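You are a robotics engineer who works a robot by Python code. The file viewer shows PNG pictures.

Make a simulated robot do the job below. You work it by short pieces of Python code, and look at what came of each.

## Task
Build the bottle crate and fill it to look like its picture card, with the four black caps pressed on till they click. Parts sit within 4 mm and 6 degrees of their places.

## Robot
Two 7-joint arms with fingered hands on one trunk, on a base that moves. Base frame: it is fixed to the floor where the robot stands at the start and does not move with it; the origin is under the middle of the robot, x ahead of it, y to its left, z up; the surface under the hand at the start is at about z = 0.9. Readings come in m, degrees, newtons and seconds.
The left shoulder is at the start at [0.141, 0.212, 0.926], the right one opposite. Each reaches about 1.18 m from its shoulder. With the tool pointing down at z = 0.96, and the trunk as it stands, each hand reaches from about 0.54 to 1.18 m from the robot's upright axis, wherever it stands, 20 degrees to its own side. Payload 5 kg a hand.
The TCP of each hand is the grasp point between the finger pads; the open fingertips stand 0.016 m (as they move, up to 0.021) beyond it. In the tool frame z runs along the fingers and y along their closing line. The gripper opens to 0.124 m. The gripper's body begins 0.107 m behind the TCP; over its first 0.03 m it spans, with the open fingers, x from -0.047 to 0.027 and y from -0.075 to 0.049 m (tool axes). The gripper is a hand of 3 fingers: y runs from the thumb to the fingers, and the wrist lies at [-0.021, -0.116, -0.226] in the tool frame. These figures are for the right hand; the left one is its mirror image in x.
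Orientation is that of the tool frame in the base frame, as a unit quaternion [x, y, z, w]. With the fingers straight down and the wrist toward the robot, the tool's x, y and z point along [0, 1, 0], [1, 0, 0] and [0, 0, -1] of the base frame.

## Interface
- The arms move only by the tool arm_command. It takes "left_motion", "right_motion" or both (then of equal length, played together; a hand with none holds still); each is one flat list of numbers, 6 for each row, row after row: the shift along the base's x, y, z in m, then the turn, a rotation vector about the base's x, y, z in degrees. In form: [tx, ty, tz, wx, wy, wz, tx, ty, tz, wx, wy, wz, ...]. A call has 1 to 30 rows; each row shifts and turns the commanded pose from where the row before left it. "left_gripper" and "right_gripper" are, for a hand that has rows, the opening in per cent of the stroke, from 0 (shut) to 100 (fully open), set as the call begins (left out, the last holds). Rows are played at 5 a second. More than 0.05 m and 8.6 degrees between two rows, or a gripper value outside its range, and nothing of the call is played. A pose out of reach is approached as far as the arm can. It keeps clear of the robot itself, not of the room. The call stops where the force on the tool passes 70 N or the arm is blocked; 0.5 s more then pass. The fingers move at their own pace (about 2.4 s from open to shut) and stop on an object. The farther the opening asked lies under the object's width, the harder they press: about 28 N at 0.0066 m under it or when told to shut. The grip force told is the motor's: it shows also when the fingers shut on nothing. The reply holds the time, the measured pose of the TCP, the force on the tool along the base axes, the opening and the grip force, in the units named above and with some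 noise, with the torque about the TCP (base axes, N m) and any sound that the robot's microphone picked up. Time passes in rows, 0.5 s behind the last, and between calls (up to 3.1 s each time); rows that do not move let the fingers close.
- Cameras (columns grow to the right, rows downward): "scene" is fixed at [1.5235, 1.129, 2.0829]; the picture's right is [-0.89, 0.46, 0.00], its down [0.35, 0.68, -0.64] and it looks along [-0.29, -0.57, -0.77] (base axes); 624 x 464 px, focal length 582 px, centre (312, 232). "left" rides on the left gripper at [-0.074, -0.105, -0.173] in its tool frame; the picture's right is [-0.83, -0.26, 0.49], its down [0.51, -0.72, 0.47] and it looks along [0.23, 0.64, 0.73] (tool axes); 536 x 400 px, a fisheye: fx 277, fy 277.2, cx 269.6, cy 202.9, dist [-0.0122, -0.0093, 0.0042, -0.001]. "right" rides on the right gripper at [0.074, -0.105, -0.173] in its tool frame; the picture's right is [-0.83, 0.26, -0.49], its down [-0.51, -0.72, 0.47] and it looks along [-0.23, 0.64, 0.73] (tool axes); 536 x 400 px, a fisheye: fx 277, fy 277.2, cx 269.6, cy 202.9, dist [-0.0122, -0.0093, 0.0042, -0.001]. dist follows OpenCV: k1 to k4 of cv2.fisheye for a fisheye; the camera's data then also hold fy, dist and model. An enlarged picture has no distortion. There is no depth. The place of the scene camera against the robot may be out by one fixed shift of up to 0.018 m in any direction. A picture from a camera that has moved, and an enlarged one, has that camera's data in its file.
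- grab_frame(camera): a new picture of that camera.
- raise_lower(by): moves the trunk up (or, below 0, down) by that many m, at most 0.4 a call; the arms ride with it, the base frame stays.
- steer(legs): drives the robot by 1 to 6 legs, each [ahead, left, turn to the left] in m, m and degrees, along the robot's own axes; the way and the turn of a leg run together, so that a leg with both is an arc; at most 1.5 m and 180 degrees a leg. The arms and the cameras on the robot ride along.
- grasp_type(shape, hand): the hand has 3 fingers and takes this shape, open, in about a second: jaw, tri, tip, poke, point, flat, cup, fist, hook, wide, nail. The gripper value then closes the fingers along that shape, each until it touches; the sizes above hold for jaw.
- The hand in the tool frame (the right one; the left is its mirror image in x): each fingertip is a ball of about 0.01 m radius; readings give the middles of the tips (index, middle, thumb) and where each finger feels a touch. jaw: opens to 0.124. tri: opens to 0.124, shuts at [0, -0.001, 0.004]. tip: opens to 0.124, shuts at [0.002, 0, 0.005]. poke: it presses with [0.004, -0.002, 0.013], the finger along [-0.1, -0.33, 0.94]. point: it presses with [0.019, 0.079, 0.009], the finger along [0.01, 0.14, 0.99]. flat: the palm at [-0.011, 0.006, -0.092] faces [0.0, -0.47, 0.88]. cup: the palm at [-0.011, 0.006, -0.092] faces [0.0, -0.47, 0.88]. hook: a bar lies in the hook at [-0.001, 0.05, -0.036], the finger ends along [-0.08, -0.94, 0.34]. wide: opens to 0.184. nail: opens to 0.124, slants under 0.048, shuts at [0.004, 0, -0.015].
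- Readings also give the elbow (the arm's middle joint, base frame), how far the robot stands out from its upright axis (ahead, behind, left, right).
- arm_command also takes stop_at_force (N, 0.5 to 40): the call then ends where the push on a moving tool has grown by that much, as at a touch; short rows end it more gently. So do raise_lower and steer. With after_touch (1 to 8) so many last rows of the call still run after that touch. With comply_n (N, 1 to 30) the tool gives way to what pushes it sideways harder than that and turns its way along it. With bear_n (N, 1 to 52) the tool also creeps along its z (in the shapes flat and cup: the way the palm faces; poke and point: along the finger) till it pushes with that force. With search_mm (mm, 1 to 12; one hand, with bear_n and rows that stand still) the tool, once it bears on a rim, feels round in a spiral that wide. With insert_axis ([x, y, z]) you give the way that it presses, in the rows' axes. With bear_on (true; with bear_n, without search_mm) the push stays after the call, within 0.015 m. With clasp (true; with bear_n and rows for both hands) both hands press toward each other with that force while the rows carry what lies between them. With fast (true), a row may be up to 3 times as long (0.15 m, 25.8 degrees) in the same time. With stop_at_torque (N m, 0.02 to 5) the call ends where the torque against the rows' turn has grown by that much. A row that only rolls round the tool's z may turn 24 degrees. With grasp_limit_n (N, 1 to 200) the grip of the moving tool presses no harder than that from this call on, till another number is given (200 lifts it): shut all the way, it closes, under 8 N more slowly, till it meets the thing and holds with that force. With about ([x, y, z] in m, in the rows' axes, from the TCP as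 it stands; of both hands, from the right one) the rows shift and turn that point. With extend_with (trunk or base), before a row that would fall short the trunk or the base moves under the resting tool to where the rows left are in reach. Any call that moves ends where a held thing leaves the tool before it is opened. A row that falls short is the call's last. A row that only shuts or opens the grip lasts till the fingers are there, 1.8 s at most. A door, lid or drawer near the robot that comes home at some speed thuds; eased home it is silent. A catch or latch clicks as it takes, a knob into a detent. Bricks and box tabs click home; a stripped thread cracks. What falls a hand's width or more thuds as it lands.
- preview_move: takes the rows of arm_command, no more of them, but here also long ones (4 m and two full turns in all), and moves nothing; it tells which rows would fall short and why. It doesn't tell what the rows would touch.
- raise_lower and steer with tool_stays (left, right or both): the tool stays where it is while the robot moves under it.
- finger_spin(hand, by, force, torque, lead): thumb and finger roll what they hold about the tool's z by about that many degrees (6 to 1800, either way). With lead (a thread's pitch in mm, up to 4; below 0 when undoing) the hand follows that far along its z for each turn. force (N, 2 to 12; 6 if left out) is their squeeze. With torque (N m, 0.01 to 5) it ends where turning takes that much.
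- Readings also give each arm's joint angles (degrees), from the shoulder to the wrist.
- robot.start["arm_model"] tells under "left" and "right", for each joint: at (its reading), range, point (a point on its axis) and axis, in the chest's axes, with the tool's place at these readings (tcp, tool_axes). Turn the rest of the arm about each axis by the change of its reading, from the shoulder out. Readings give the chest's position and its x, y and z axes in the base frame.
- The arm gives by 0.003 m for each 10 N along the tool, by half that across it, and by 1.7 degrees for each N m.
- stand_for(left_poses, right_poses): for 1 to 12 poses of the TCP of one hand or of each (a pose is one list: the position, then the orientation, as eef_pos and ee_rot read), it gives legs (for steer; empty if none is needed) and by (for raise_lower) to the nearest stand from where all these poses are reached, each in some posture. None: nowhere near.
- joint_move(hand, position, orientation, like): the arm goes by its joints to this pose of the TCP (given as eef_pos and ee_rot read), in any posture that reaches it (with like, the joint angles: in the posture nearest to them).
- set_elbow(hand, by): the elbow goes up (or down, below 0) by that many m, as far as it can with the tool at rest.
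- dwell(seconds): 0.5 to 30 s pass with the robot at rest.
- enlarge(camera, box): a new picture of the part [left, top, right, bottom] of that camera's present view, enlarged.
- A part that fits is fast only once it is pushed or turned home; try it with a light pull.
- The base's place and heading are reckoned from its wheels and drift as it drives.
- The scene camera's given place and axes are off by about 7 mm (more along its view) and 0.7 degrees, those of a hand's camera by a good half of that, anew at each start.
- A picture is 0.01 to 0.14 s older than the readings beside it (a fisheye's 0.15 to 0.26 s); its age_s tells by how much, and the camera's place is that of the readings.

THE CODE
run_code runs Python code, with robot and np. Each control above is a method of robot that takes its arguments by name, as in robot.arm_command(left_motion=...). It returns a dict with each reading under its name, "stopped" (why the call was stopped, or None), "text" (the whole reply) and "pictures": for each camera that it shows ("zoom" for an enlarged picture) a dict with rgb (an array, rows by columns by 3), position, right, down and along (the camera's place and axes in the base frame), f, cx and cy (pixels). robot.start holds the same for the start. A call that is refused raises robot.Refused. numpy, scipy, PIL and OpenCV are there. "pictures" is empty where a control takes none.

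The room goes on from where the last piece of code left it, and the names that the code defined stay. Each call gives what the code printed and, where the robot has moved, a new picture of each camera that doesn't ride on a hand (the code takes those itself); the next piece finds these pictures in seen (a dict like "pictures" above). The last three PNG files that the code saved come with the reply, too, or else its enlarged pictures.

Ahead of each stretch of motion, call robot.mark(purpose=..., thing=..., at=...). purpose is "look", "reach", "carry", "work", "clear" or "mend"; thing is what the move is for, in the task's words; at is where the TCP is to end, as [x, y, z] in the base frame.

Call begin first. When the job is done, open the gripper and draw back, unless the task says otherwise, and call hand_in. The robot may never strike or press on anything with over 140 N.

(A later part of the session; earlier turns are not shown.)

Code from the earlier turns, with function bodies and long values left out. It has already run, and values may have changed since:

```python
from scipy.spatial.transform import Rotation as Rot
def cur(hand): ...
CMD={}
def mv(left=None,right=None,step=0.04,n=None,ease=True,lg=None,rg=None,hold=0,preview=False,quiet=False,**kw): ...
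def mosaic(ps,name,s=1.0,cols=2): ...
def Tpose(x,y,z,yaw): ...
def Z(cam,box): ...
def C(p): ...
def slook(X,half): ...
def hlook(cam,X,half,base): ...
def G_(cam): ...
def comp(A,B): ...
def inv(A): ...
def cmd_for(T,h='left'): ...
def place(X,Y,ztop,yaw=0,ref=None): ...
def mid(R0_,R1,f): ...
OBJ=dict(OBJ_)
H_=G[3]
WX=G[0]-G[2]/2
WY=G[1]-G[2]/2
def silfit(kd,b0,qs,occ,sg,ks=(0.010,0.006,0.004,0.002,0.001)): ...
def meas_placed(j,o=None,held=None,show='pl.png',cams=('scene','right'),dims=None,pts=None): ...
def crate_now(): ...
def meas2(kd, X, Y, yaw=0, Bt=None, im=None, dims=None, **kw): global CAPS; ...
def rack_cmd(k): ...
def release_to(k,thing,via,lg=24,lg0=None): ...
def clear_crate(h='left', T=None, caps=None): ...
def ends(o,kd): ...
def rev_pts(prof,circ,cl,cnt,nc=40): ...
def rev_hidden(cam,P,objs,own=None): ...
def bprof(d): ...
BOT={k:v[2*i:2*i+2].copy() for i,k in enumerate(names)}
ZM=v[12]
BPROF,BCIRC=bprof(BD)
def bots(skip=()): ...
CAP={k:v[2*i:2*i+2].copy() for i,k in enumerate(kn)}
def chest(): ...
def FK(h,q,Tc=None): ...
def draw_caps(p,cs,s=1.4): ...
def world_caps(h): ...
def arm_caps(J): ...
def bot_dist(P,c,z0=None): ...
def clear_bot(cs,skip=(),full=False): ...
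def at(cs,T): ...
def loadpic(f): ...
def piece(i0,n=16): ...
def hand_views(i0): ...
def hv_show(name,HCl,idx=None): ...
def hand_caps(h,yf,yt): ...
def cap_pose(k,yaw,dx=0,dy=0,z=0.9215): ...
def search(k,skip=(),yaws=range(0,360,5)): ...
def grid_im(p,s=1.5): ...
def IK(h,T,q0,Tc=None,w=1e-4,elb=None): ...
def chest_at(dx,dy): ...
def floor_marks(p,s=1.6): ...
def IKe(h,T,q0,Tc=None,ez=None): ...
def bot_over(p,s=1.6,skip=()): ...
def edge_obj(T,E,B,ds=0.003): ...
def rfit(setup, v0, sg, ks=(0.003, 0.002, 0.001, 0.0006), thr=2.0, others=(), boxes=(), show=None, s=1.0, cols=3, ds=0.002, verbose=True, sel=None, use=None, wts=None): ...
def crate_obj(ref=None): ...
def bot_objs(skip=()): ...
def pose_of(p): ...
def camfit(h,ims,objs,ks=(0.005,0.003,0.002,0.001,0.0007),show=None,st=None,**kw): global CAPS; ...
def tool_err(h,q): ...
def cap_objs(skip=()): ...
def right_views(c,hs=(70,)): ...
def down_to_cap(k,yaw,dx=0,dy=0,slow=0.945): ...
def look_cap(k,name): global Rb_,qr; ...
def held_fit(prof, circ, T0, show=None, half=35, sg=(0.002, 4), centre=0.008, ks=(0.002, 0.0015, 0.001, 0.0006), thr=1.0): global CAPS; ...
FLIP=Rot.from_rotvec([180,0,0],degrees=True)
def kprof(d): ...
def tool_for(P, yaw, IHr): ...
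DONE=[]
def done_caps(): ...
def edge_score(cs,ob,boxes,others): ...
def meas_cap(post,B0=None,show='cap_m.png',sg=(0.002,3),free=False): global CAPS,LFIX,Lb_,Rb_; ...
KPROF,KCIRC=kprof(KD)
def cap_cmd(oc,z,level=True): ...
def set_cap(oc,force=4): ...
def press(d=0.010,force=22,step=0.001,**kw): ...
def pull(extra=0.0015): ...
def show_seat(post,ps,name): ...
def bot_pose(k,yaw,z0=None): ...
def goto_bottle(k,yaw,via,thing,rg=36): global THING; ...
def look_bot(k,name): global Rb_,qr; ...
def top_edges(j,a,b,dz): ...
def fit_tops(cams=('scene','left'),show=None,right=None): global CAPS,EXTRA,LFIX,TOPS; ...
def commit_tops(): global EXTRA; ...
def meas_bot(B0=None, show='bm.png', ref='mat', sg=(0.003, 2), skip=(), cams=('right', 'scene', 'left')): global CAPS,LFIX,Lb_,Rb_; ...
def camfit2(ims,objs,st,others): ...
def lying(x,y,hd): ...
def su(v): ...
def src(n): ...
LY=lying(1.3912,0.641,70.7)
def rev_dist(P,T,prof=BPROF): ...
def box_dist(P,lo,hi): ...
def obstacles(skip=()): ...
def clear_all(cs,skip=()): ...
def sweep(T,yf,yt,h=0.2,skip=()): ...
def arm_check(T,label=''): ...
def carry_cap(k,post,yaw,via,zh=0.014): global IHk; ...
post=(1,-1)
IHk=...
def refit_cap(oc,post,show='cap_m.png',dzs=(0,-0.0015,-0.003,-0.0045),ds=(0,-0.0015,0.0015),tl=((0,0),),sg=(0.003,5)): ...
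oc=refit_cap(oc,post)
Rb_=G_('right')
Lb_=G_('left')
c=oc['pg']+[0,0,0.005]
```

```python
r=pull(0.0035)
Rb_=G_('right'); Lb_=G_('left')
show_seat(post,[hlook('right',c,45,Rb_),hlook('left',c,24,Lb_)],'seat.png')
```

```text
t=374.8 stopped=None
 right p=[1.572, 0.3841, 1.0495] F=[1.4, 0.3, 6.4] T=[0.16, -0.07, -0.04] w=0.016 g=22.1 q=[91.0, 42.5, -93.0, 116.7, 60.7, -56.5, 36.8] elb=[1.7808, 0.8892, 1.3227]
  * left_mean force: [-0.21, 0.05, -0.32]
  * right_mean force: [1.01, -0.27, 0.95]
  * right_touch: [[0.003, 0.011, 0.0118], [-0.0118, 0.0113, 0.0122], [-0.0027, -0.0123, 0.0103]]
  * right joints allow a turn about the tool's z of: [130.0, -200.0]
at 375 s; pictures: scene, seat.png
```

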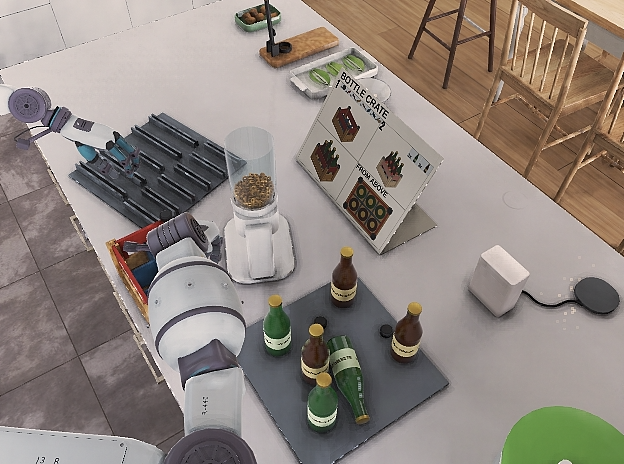

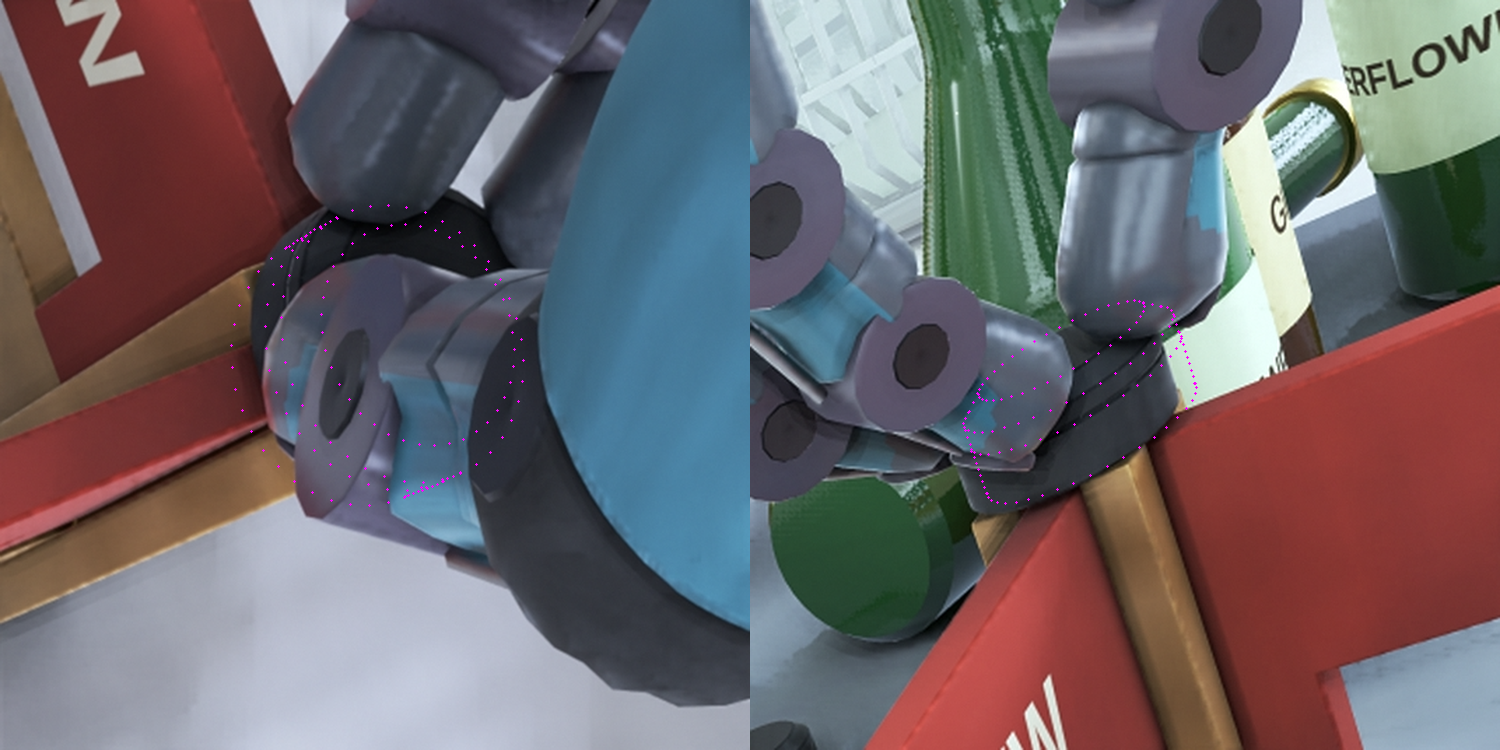

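```python
DONE.append(post)
P0,R0_=CMD['right']; robot.mark(purpose='clear',thing='black cap',at=list(map(float,P0+[0,0,0.02])))
r=mv(right=(P0+[0,0,0.012],R0_),n=2,rg=36)
Tk=cmd_for(cap_pose('K2',181,0.002,0.004-0.0013),'right'); P0,R0_=CMD['right']
robot.mark(purpose='reach',thing='black cap',at=list(map(float,Tk[0])))
w=[(np.array([1.562,0.42,1.115]),mid(R0_,Tk[1],0.05)),(np.array([1.50,0.52,1.145]),mid(R0_,Tk[1],0.3)),(np.array([1.34,0.64,1.145]),mid(R0_,Tk[1],0.9)),(np.r_[Tk[0][:2],1.125],Tk[1])]
if not r['stopped']: r=mv(right=w,step=0.04)
arm_check(cap_pose('K2',181,0.002,0.004))
Rb_=G_('right'); c=np.r_[CAP['K2'],0.915]
ims=[hlook('right',c,70,Rb_),Z('right',[20,20,270,330]),hlook('right',np.r_[BOT['B2'],1.0],90,Rb_)]
qr=camfit('right',ims,bot_objs()+cap_objs()+[(LY,BPROF,BCIRC)],show='h.png'); T=tool_err('right',qr)
print(sweep((np.r_[T[0][:2],0.921],T[1]),0.032,-0.033))
```

```text
t=375.7 stopped=None
 right p=[1.571, 0.3858, 1.0585] F=[-0.9, -0.2, -0.1] T=[0.01, -0.01, 0.0] w=0.0427 g=0.1 q=[91.5, 42.7, -92.5, 117.0, 61.5, -57.0, 36.5] elb=[1.7814, 0.8923, 1.3241]
  * right joints allow a turn about the tool's z of: [130.0, -200.0]
t=378.9 stopped=None
 right p=[1.2721, 0.6666, 1.1268] F=[0.0, 0.4, 0.5] T=[-0.02, 0.02, 0.01] w=0.0453 g=0.1 q=[96.0, 43.1, -88.5, 74.6, 66.9, -58.1, 37.3] elb=[1.7791, 0.8931, 1.3576]
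  * right joints allow a turn about the tool's z of: [110.0, -80.0]
 pred elbow [1.775 0.866 1.267] q [ 83.  39. -92.  66.  59. -44.  41.] e 0.0000 [(np.float64(29.6), 'G3', 1), (np.float64(33.6), 'B3', 0)]
  right tool [1.2732 0.6685 1.1234] - reading [ 1.1  1.9 -3.4] [-0.43  0.23 -0.25] - cmd [ 3.1  1.4 -1.6] [-0.51  0.47 -0.28]
[((5.8, 11, 0.0), 'B2'), ((28.4, 14, 0.0), 'B3'), ((40.1, 7, 0.018), 'LY')]
at 379 s; pictures: scene, h.png
```

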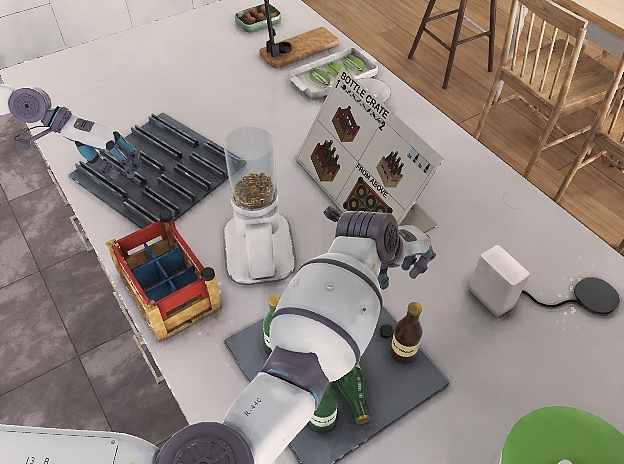

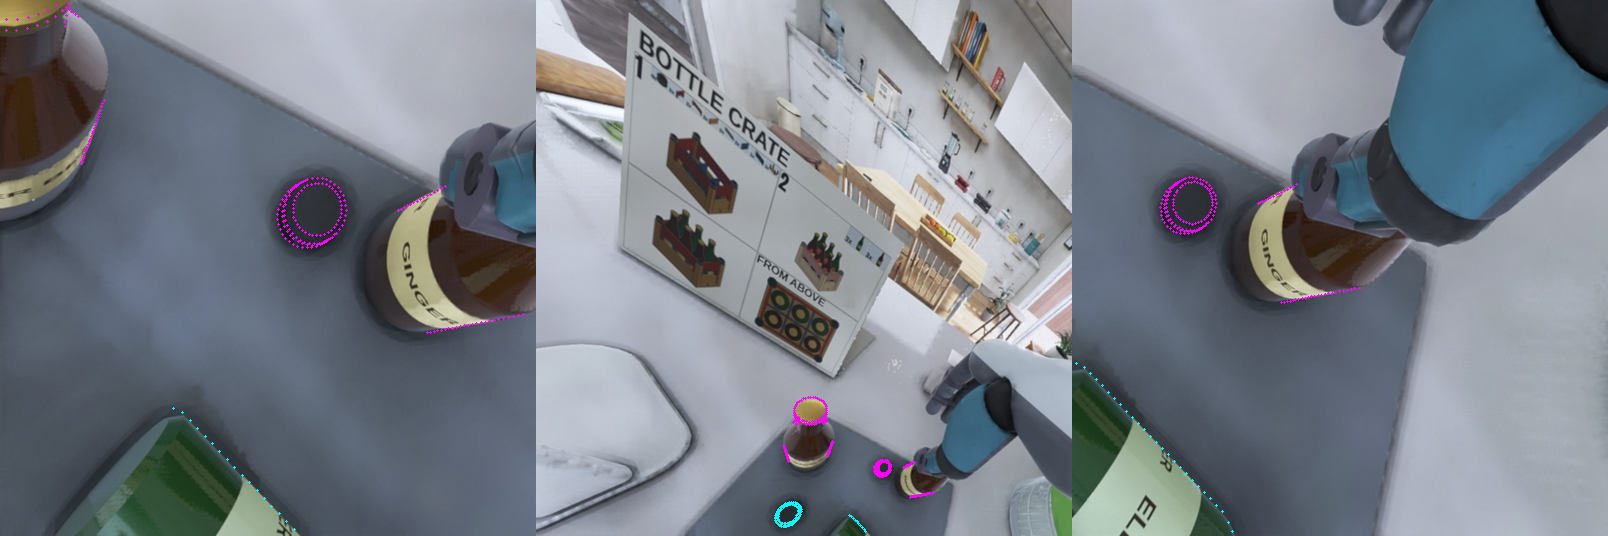

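```python
cz=[Z('right',[40,30,220,230]),Z('right',[115,160,195,235])]; mosaic(cz,'card.png',1.6,2)
r=mv(right=(np.r_[Tk[0][:2]+[0,-0.0005],0.955],Tk[1]),step=0.03)
arm_check(cap_pose('K2',181,0.002,0.004))
Rb_=G_('right'); c=np.r_[CAP['K2'],0.915]
ims=[hlook('right',c,60,Rb_),Z('right',[120,20,370,330]),slook(np.r_[BOT['B2'],1.03],50)]
qr=camfit('right',ims[:2],bot_objs()+cap_objs()+[(LY,BPROF,BCIRC)]); T=tool_err('right',qr); mosaic(ims,'h2.png',1,3)
print(sweep((np.r_[T[0][:2],0.9215],T[1]),0.033,-0.034,h=0.04)); print('  cap in tool',(T[1].inv().apply(np.r_[CAP['K2'],ZM]-T[0])*1e3).round(1))
```

```text
t=380.7 stopped=None
 right p=[1.2701, 0.6671, 0.9537] F=[0.2, 0.7, 0.8] T=[-0.04, 0.0, -0.02] w=0.0454 g=0.1 q=[85.3, 40.1, -91.4, 68.7, 60.3, -46.2, 40.8] elb=[1.7775, 0.8737, 1.2812]
  * right joints allow a turn about the tool's z of: [100.0, -70.0]
 pred elbow [1.775 0.867 1.267] q [ 83.  39. -92.  67.  59. -44.  41.] e 0.0000 [(np.float64(29.7), 'G3', 1), (np.float64(33.6), 'B3', 0)]
  right tool [1.2703 0.6674 0.9566] - reading [0.2 0.3 2.9] [-0.36  0.97  0.42] - cmd [0.2 0.8 1.6] [-0.44  0.89  0.39]
[((7.2, 11, 0.0), 'B2'), ((29.4, 14, 0.0), 'B3'), ((43.4, 7, 0.024), 'LY')]
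  cap in tool [-6.5 -5.4 50.4]
at 381 s; pictures: scene, card.png, h2.png
```

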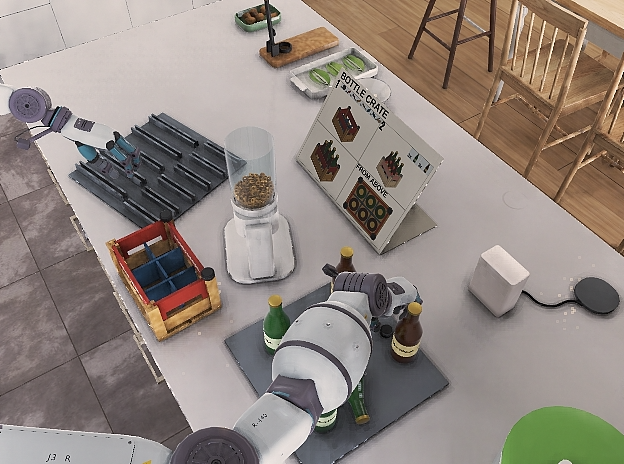

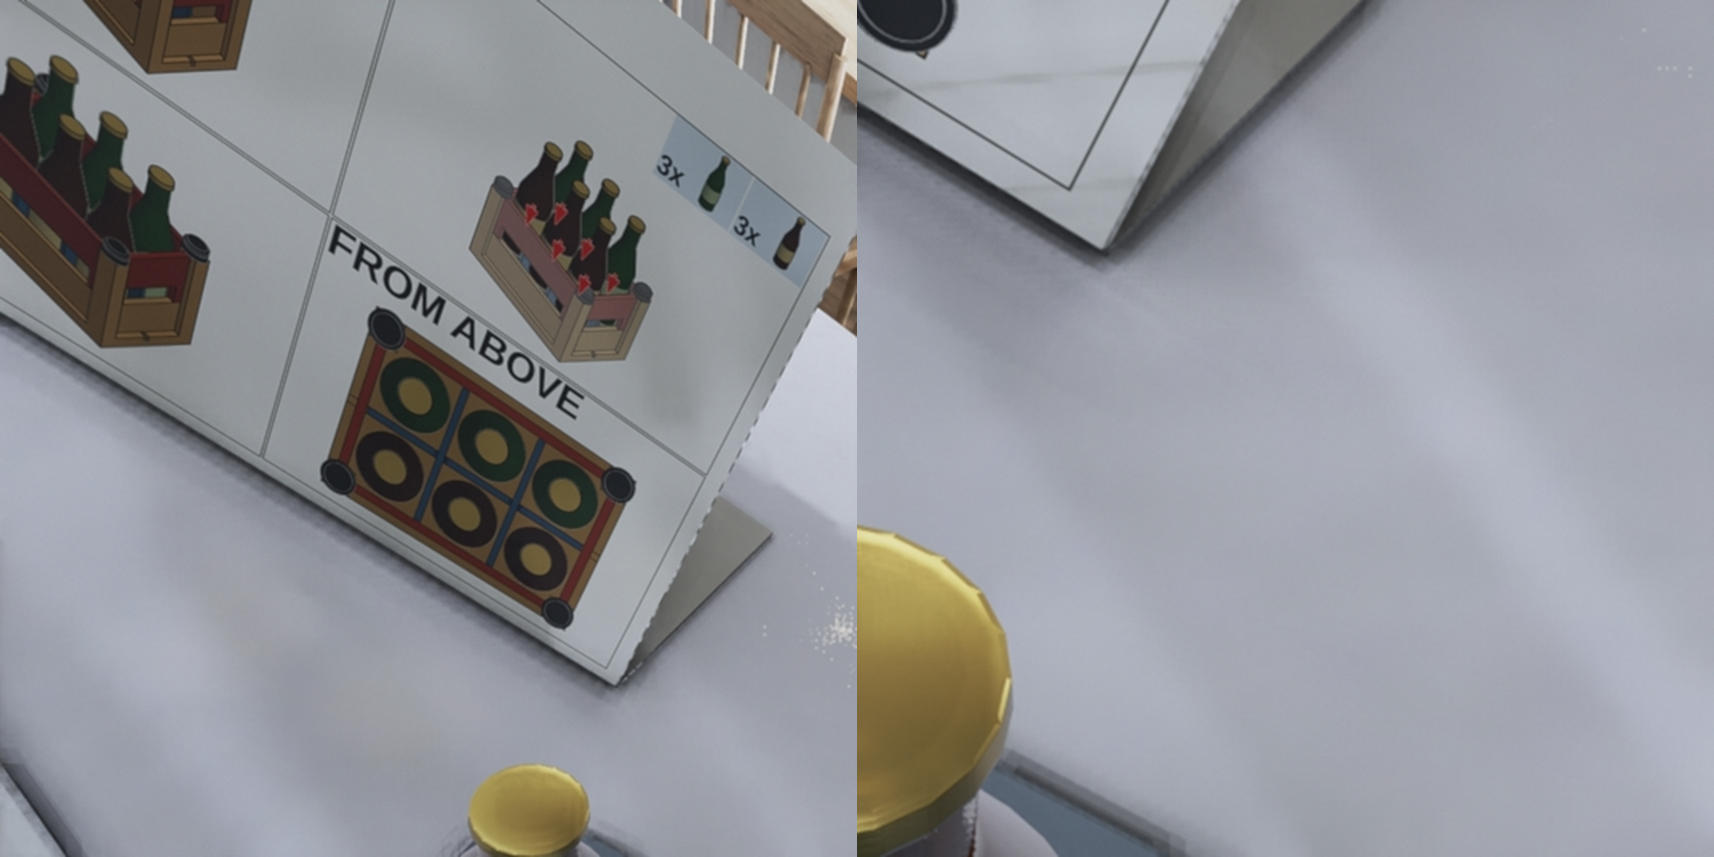

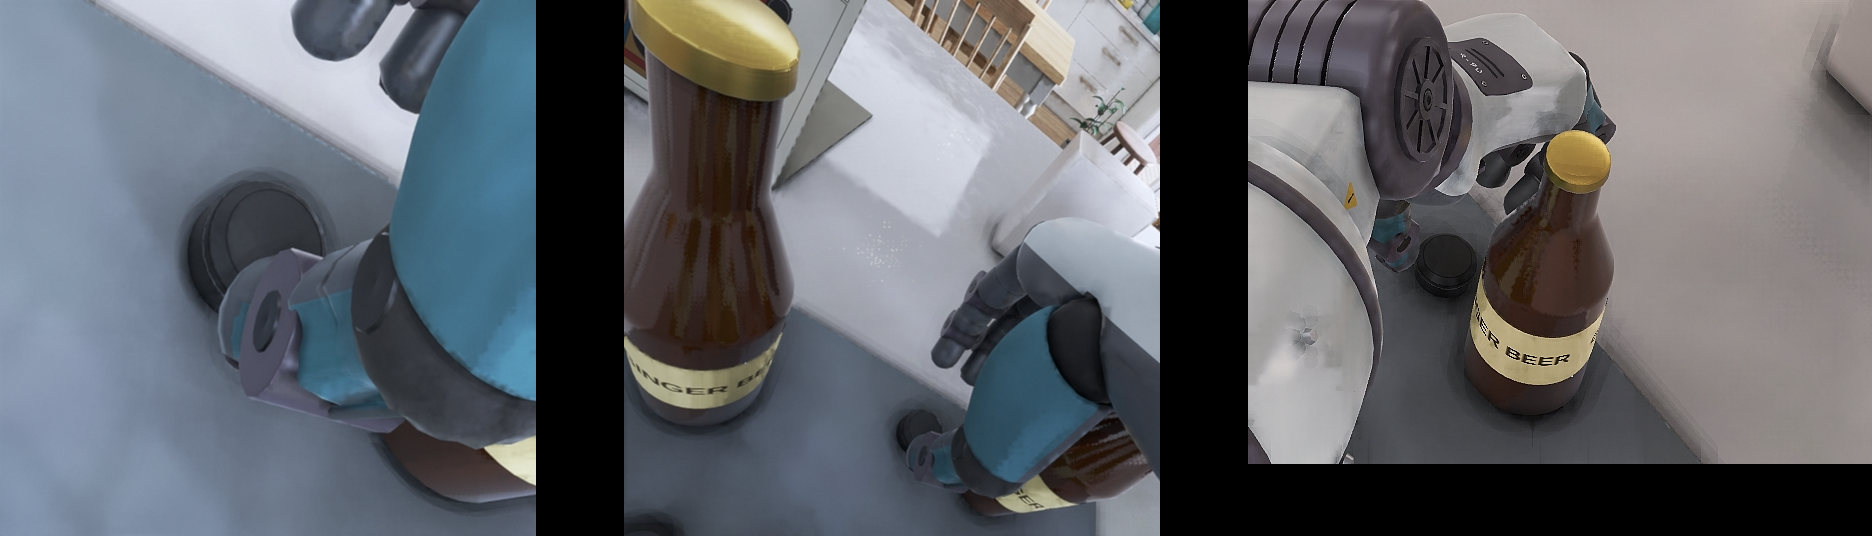

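```python
P,R=CMD['right']; Pn=P+R.apply([-0.0025,-0.003,0]); Pn[2]=0.917
robot.mark(purpose='reach',thing='black cap',at=list(map(float,Pn)))
r=mv(right=(Pn,R),n=8,ease=False,stop_at_force=3.5)
T=look_cap('K2','h3.png')
```

```text
t=382.8 stopped=stopped in row 8 (right hand): the force on the tool changed by as much as was asked; the commanded pose now lies on the row's line, as far along as the tool got
 right p=[1.2736, 0.6687, 0.9243] F=[0.1, -0.2, -0.1] T=[0.01, -0.03, -0.01] w=0.0455 g=0.1 q=[83.6, 39.6, -92.4, 67.4, 59.4, -43.8, 41.6] elb=[1.779, 0.8709, 1.2718]
  * right_touch: [-, [-0.0101, 0.0308, 0.0162], [0.0047, -0.0363, 0.0156]]
  * right joints allow a turn about the tool's z of: [100.0, -70.0]
  * stopped in row 8 (right hand): the force on the tool changed by as much as was asked; the commanded pose now lies on the row's line, as far along as the tool got
  right tool [1.2749 0.6691 0.9225] - reading [ 1.3  0.4 -1.8] [-1.04  0.72  0.19] - cmd [ 1.3  0.4 -1.8] [-1.04  0.72  0.19]
  cap in tool [-4.9 -0.1 16.4] tips [[0.0083, 0.0324, 0.005], [-0.0152, 0.0324, 0.0052], [-0.0006, -0.0329, 0.0027]] [None, [-0.0101, 0.0308, 0.0162], [0.0047, -0.0363, 0.0156]]
  clearance hand (np.float64(0.004587271461319174), 'B2', np.int64(11)) arm (np.float64(0.032882157144799834), 'G3', np.int64(1))
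at 383 s; pictures: scene
```

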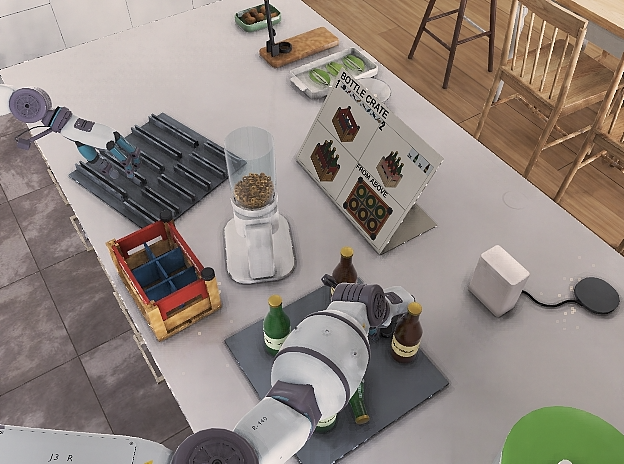

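```python
P,R=CMD['right']; Pn=P+R.apply([-0.001,0,0])+[0,0,-0.0028]
robot.mark(purpose='reach',thing='black cap',at=list(map(float,Pn)))
r=mv(right=(Pn,Tk[1]),n=1,hold=6,rg=0,grasp_limit_n=18)
T=look_cap('K2','h4.png')
```

```text
t=384.7 stopped=None
 right p=[1.2737, 0.6691, 0.9245] F=[1.9, -0.1, 4.3] T=[0.02, -0.11, -0.01] w=0.02 g=17.9 q=[83.5, 39.6, -92.3, 67.3, 59.4, -43.6, 41.5] elb=[1.779, 0.8709, 1.2718]
  * left_mean force: [0.08, 0.06, -0.24]
  * right_mean force: [0.81, -0.15, 4.37]
  * right_touch: [[0.0052, 0.0092, 0.0046], [-0.0116, 0.0107, 0.0046], [0.0011, -0.022, 0.0081]]
  * right joints allow a turn about the tool's z of: [100.0, -70.0]
  right tool [1.2729 0.6697 0.9236] - reading [-0.8  0.6 -0.9] [-0.64  0.46  0.26] - cmd [-0.7 -0.   2.1] [-0.8   0.46  0.24]
  cap in tool [-4.2 -2.1 17.5] tips [[0.009, 0.0161, 0.0057], [-0.0157, 0.0172, 0.0047], [0.0006, -0.0254, 0.0036]] [[0.0052, 0.0092, 0.0046], [-0.0116, 0.0107, 0.0046], [0.0011, -0.022, 0.0081]]
  clearance hand (np.float64(0.004994155981449491), 'B2', np.int64(11)) arm (np.float64(0.0314889251926134), 'G3', np.int64(1))
at 385 s; pictures: scene
```

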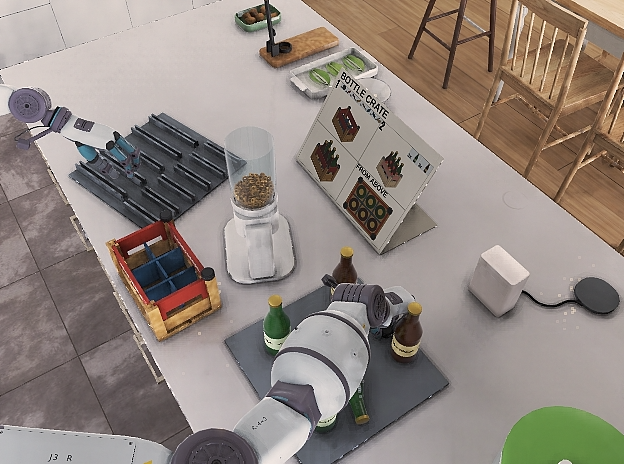

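View /workdir/runs/start0/h4.png

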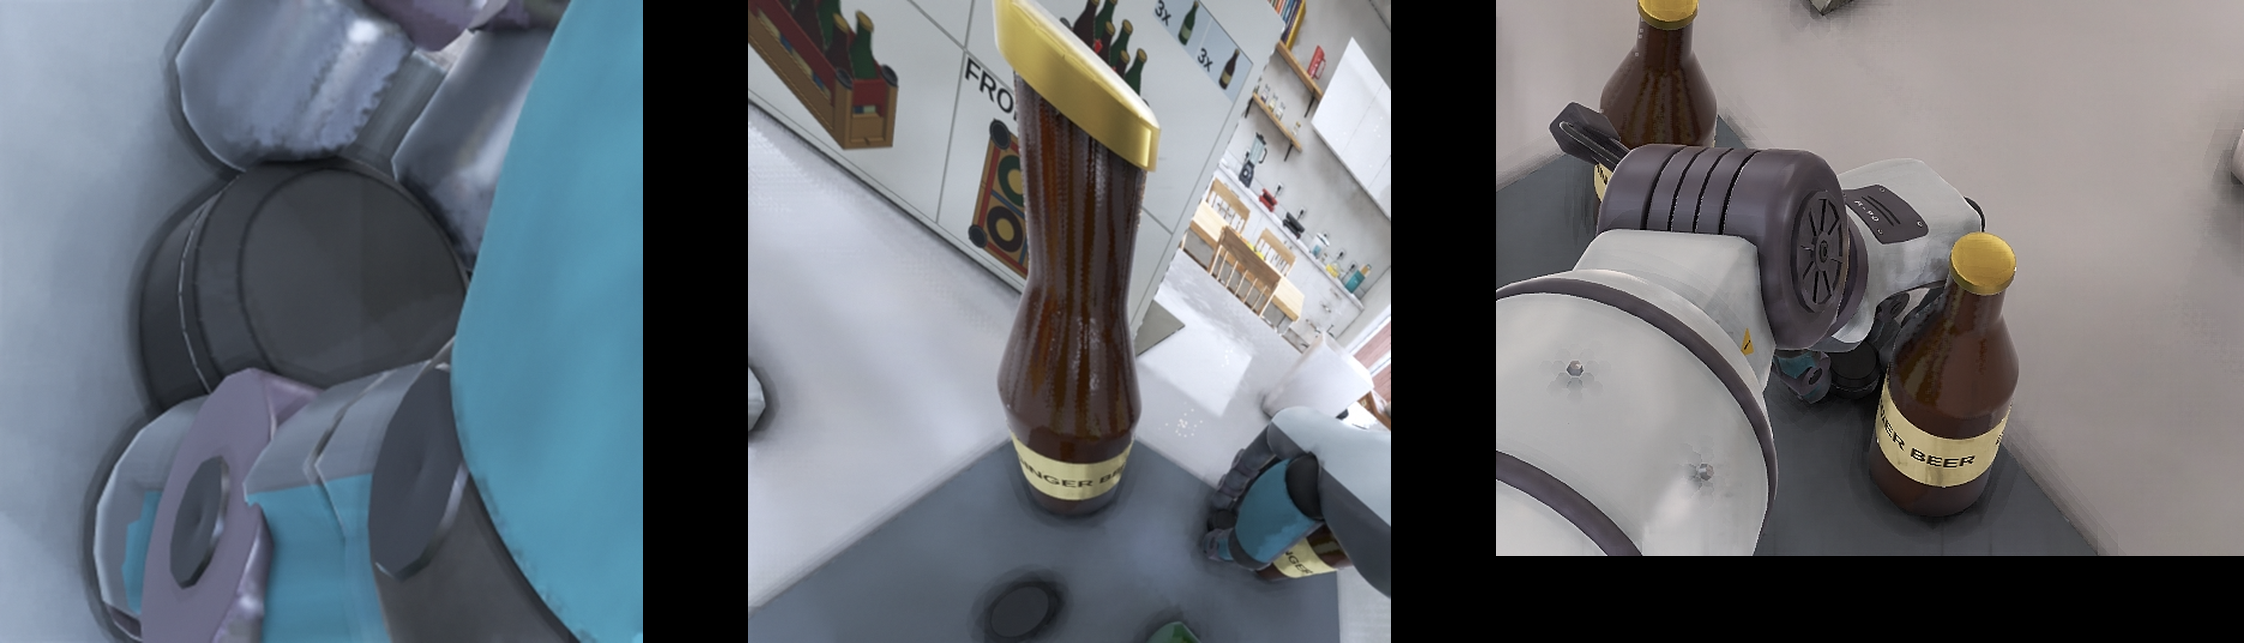

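```python
post=(-1,1)
def carry_cap(k,post,yaw,via,zh=0.016,lim=14):
    global IHk
    IHk=(np.array([-0.0035,-0.0005,0.017]),FLIP)
    Th=cmd_for(tool_for(place(post[0]*WX,post[1]*WY,H_+zh)[0],yaw,IHk),'right')
    robot.mark(purpose='carry',thing='black cap',at=list(map(float,Th[0])))
    P0,R0_=CMD['right']
    r=mv(right=(P0+[0,0,0.016]+R0_.apply([0.002,0,0]),R0_),n=2,grasp_limit_n=lim)
    if r['stopped'] or r['right_width']<0.0175: print('NOT HELD?'); return r
    CAP.pop(k,None)
    w=[(np.array(p),mid(R0_,Th[1],f)) for p,f in via(P0,Th[0])]+[(Th[0]+[0,0,0.02],Th[1]),Th]
    return mv(right=w,step=0.04)
r=carry_cap('K2',post,195,lambda P0,Pt:[(P0+[0.0,-0.004,0.08],0),(P0+[0.015,-0.015,0.16],0),(np.array([1.35,0.62,1.14]),0.1),(np.array([1.52,0.52,1.15]),0.4),(np.array([1.63,0.38,1.135]),0.7),(np.array([1.70,0.23,1.11]),0.95)])
if not r['stopped'] and 'K2' not in CAP:
    oc=meas_cap(post,show='cap_m0.png'); oc=refit_cap(oc,post,dzs=(0.003,0.0015,0,-0.0015,-0.003))
```

```text
t=385.6 stopped=None
 right p=[1.2732, 0.6667, 0.9384] F=[1.0, -0.1, -0.2] T=[-0.01, -0.03, 0.01] w=0.0173 g=9.6 q=[84.3, 40.1, -91.8, 68.6, 59.4, -45.1, 41.6] elb=[1.7771, 0.8701, 1.2767]
  * right_touch: [[0.0046, 0.0098, 0.0051], [-0.0106, 0.0111, 0.0049], [-0.0014, -0.0159, 0.0037]]
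  * right joints allow a turn about the tool's z of: [100.0, -70.0]
NOT HELD?
at 386 s; pictures: scene
```

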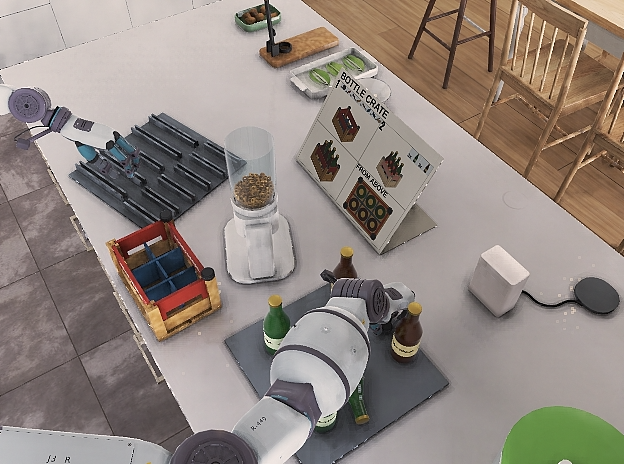

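```python
Rb_=G_('right'); c=comp(cur('right'),IHk)[0]+[0,0,0.007]
ims=[hlook('right',c,35,Rb_),slook(c,20)]
mosaic(ims,'h5.png',1.5,2)
```

```text
at 386 s; pictures: h5.png
```

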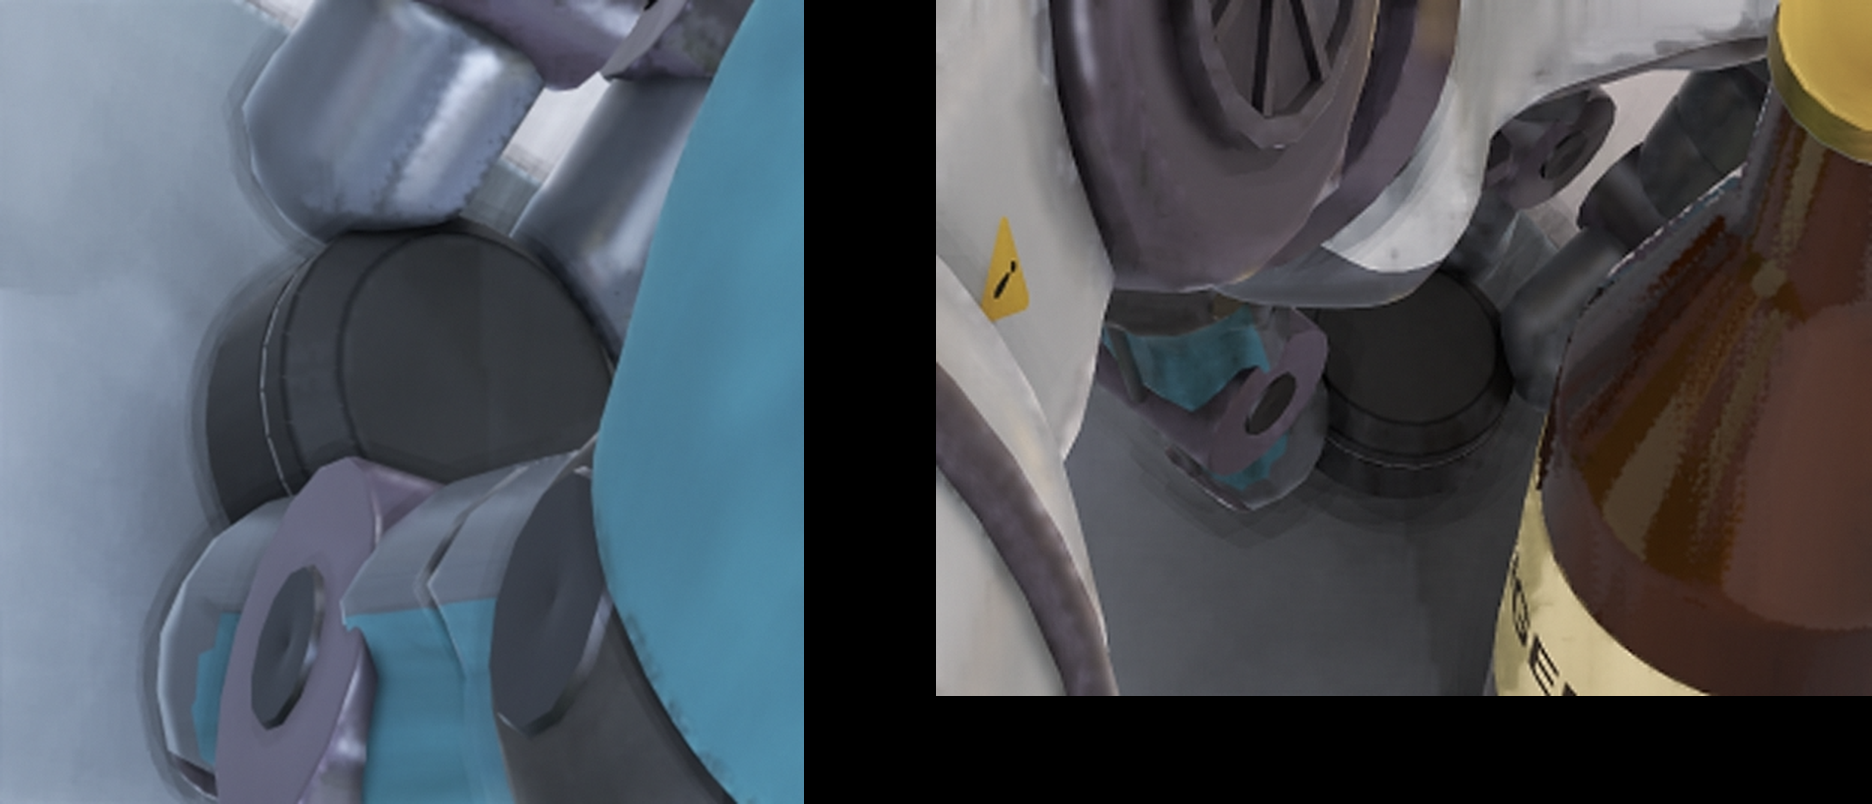

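```python
Th=cmd_for(tool_for(place(post[0]*WX,post[1]*WY,H_+0.016)[0],195,IHk),'right'); P0,R0_=CMD['right']; CAP.pop('K2',None)
robot.mark(purpose='carry',thing='black cap',at=list(map(float,Th[0])))
via=[(P0+[0.0,-0.003,0.065],0),(P0+[0.015,-0.014,0.145],0),(np.array([1.35,0.62,1.14]),0.1),(np.array([1.52,0.52,1.15]),0.4),(np.array([1.63,0.38,1.135]),0.7),(np.array([1.70,0.23,1.11]),0.95)]
r=mv(right=[(np.array(p),mid(R0_,Th[1],f)) for p,f in via]+[(Th[0]+[0,0,0.02],Th[1]),Th],step=0.04)
if not r['stopped']:
    oc=meas_cap(post,show='cap_m0.png'); oc=refit_cap(oc,post,dzs=(0.003,0.0015,0,-0.0015,-0.003))
```

```text
t=390.7 stopped=None
 right p=[1.7113, 0.181, 1.0586] F=[0.5, 0.1, 0.1] T=[-0.01, -0.01, 0.01] w=0.0183 g=9.5 q=[91.7, 11.5, -96.4, 122.8, 43.2, -92.4, 97.7] elb=[1.683, 0.6492, 1.3092]
  * right_touch: [[0.0048, 0.0098, 0.0058], [-0.0122, 0.0113, 0.0042], [-0.0007, -0.0163, 0.0041]]
  * right joints allow a turn about the tool's z of: [80.0, -260.0]
  crate moved [-0.  0.  0.] left cam [-1.2  0.7  0.6] [0.22 0.26 0.18]
  right tool [1.7112 0.1819 1.0593] - reading [-0.1  0.9  0.7] [ 0.48 -0.11 -0.51] - cmd [-0.5  0.5  0. ] [ 0.53  0.15 -0.87]
  fit [(0, 0, 69, 0.08), (1, 0, 63, 0.12)]
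  score 178 cap - post (mm) [-2.81  0.23 16.73] lean [ 2.69 -0.95] in tool [-4.6 -0.4 17.4] [ 1.  -2.4]
    177 [-0.37  1.11 -0.42  0.55  2.42]
    175 [-0.39  1.13 -0.45  0.65  2.45]
    173 [-0.41  1.13 -0.46  0.58  2.5 ]
    172 [-0.43  1.12 -0.49  0.47  2.6 ]
    172 [-0.44  1.13 -0.54  0.49  2.46]
  fit [(0, 0, 69, 0.07), (1, 0, 65, 0.13)]
  cap - post (mm) [-2.86  0.25 16.65] lean [ 2.58 -1.07] in tool [-4.7 -0.4 17.4] [ 1.1 -2.2]
at 391 s; pictures: scene, cap_m0.png, cap_m.png
```

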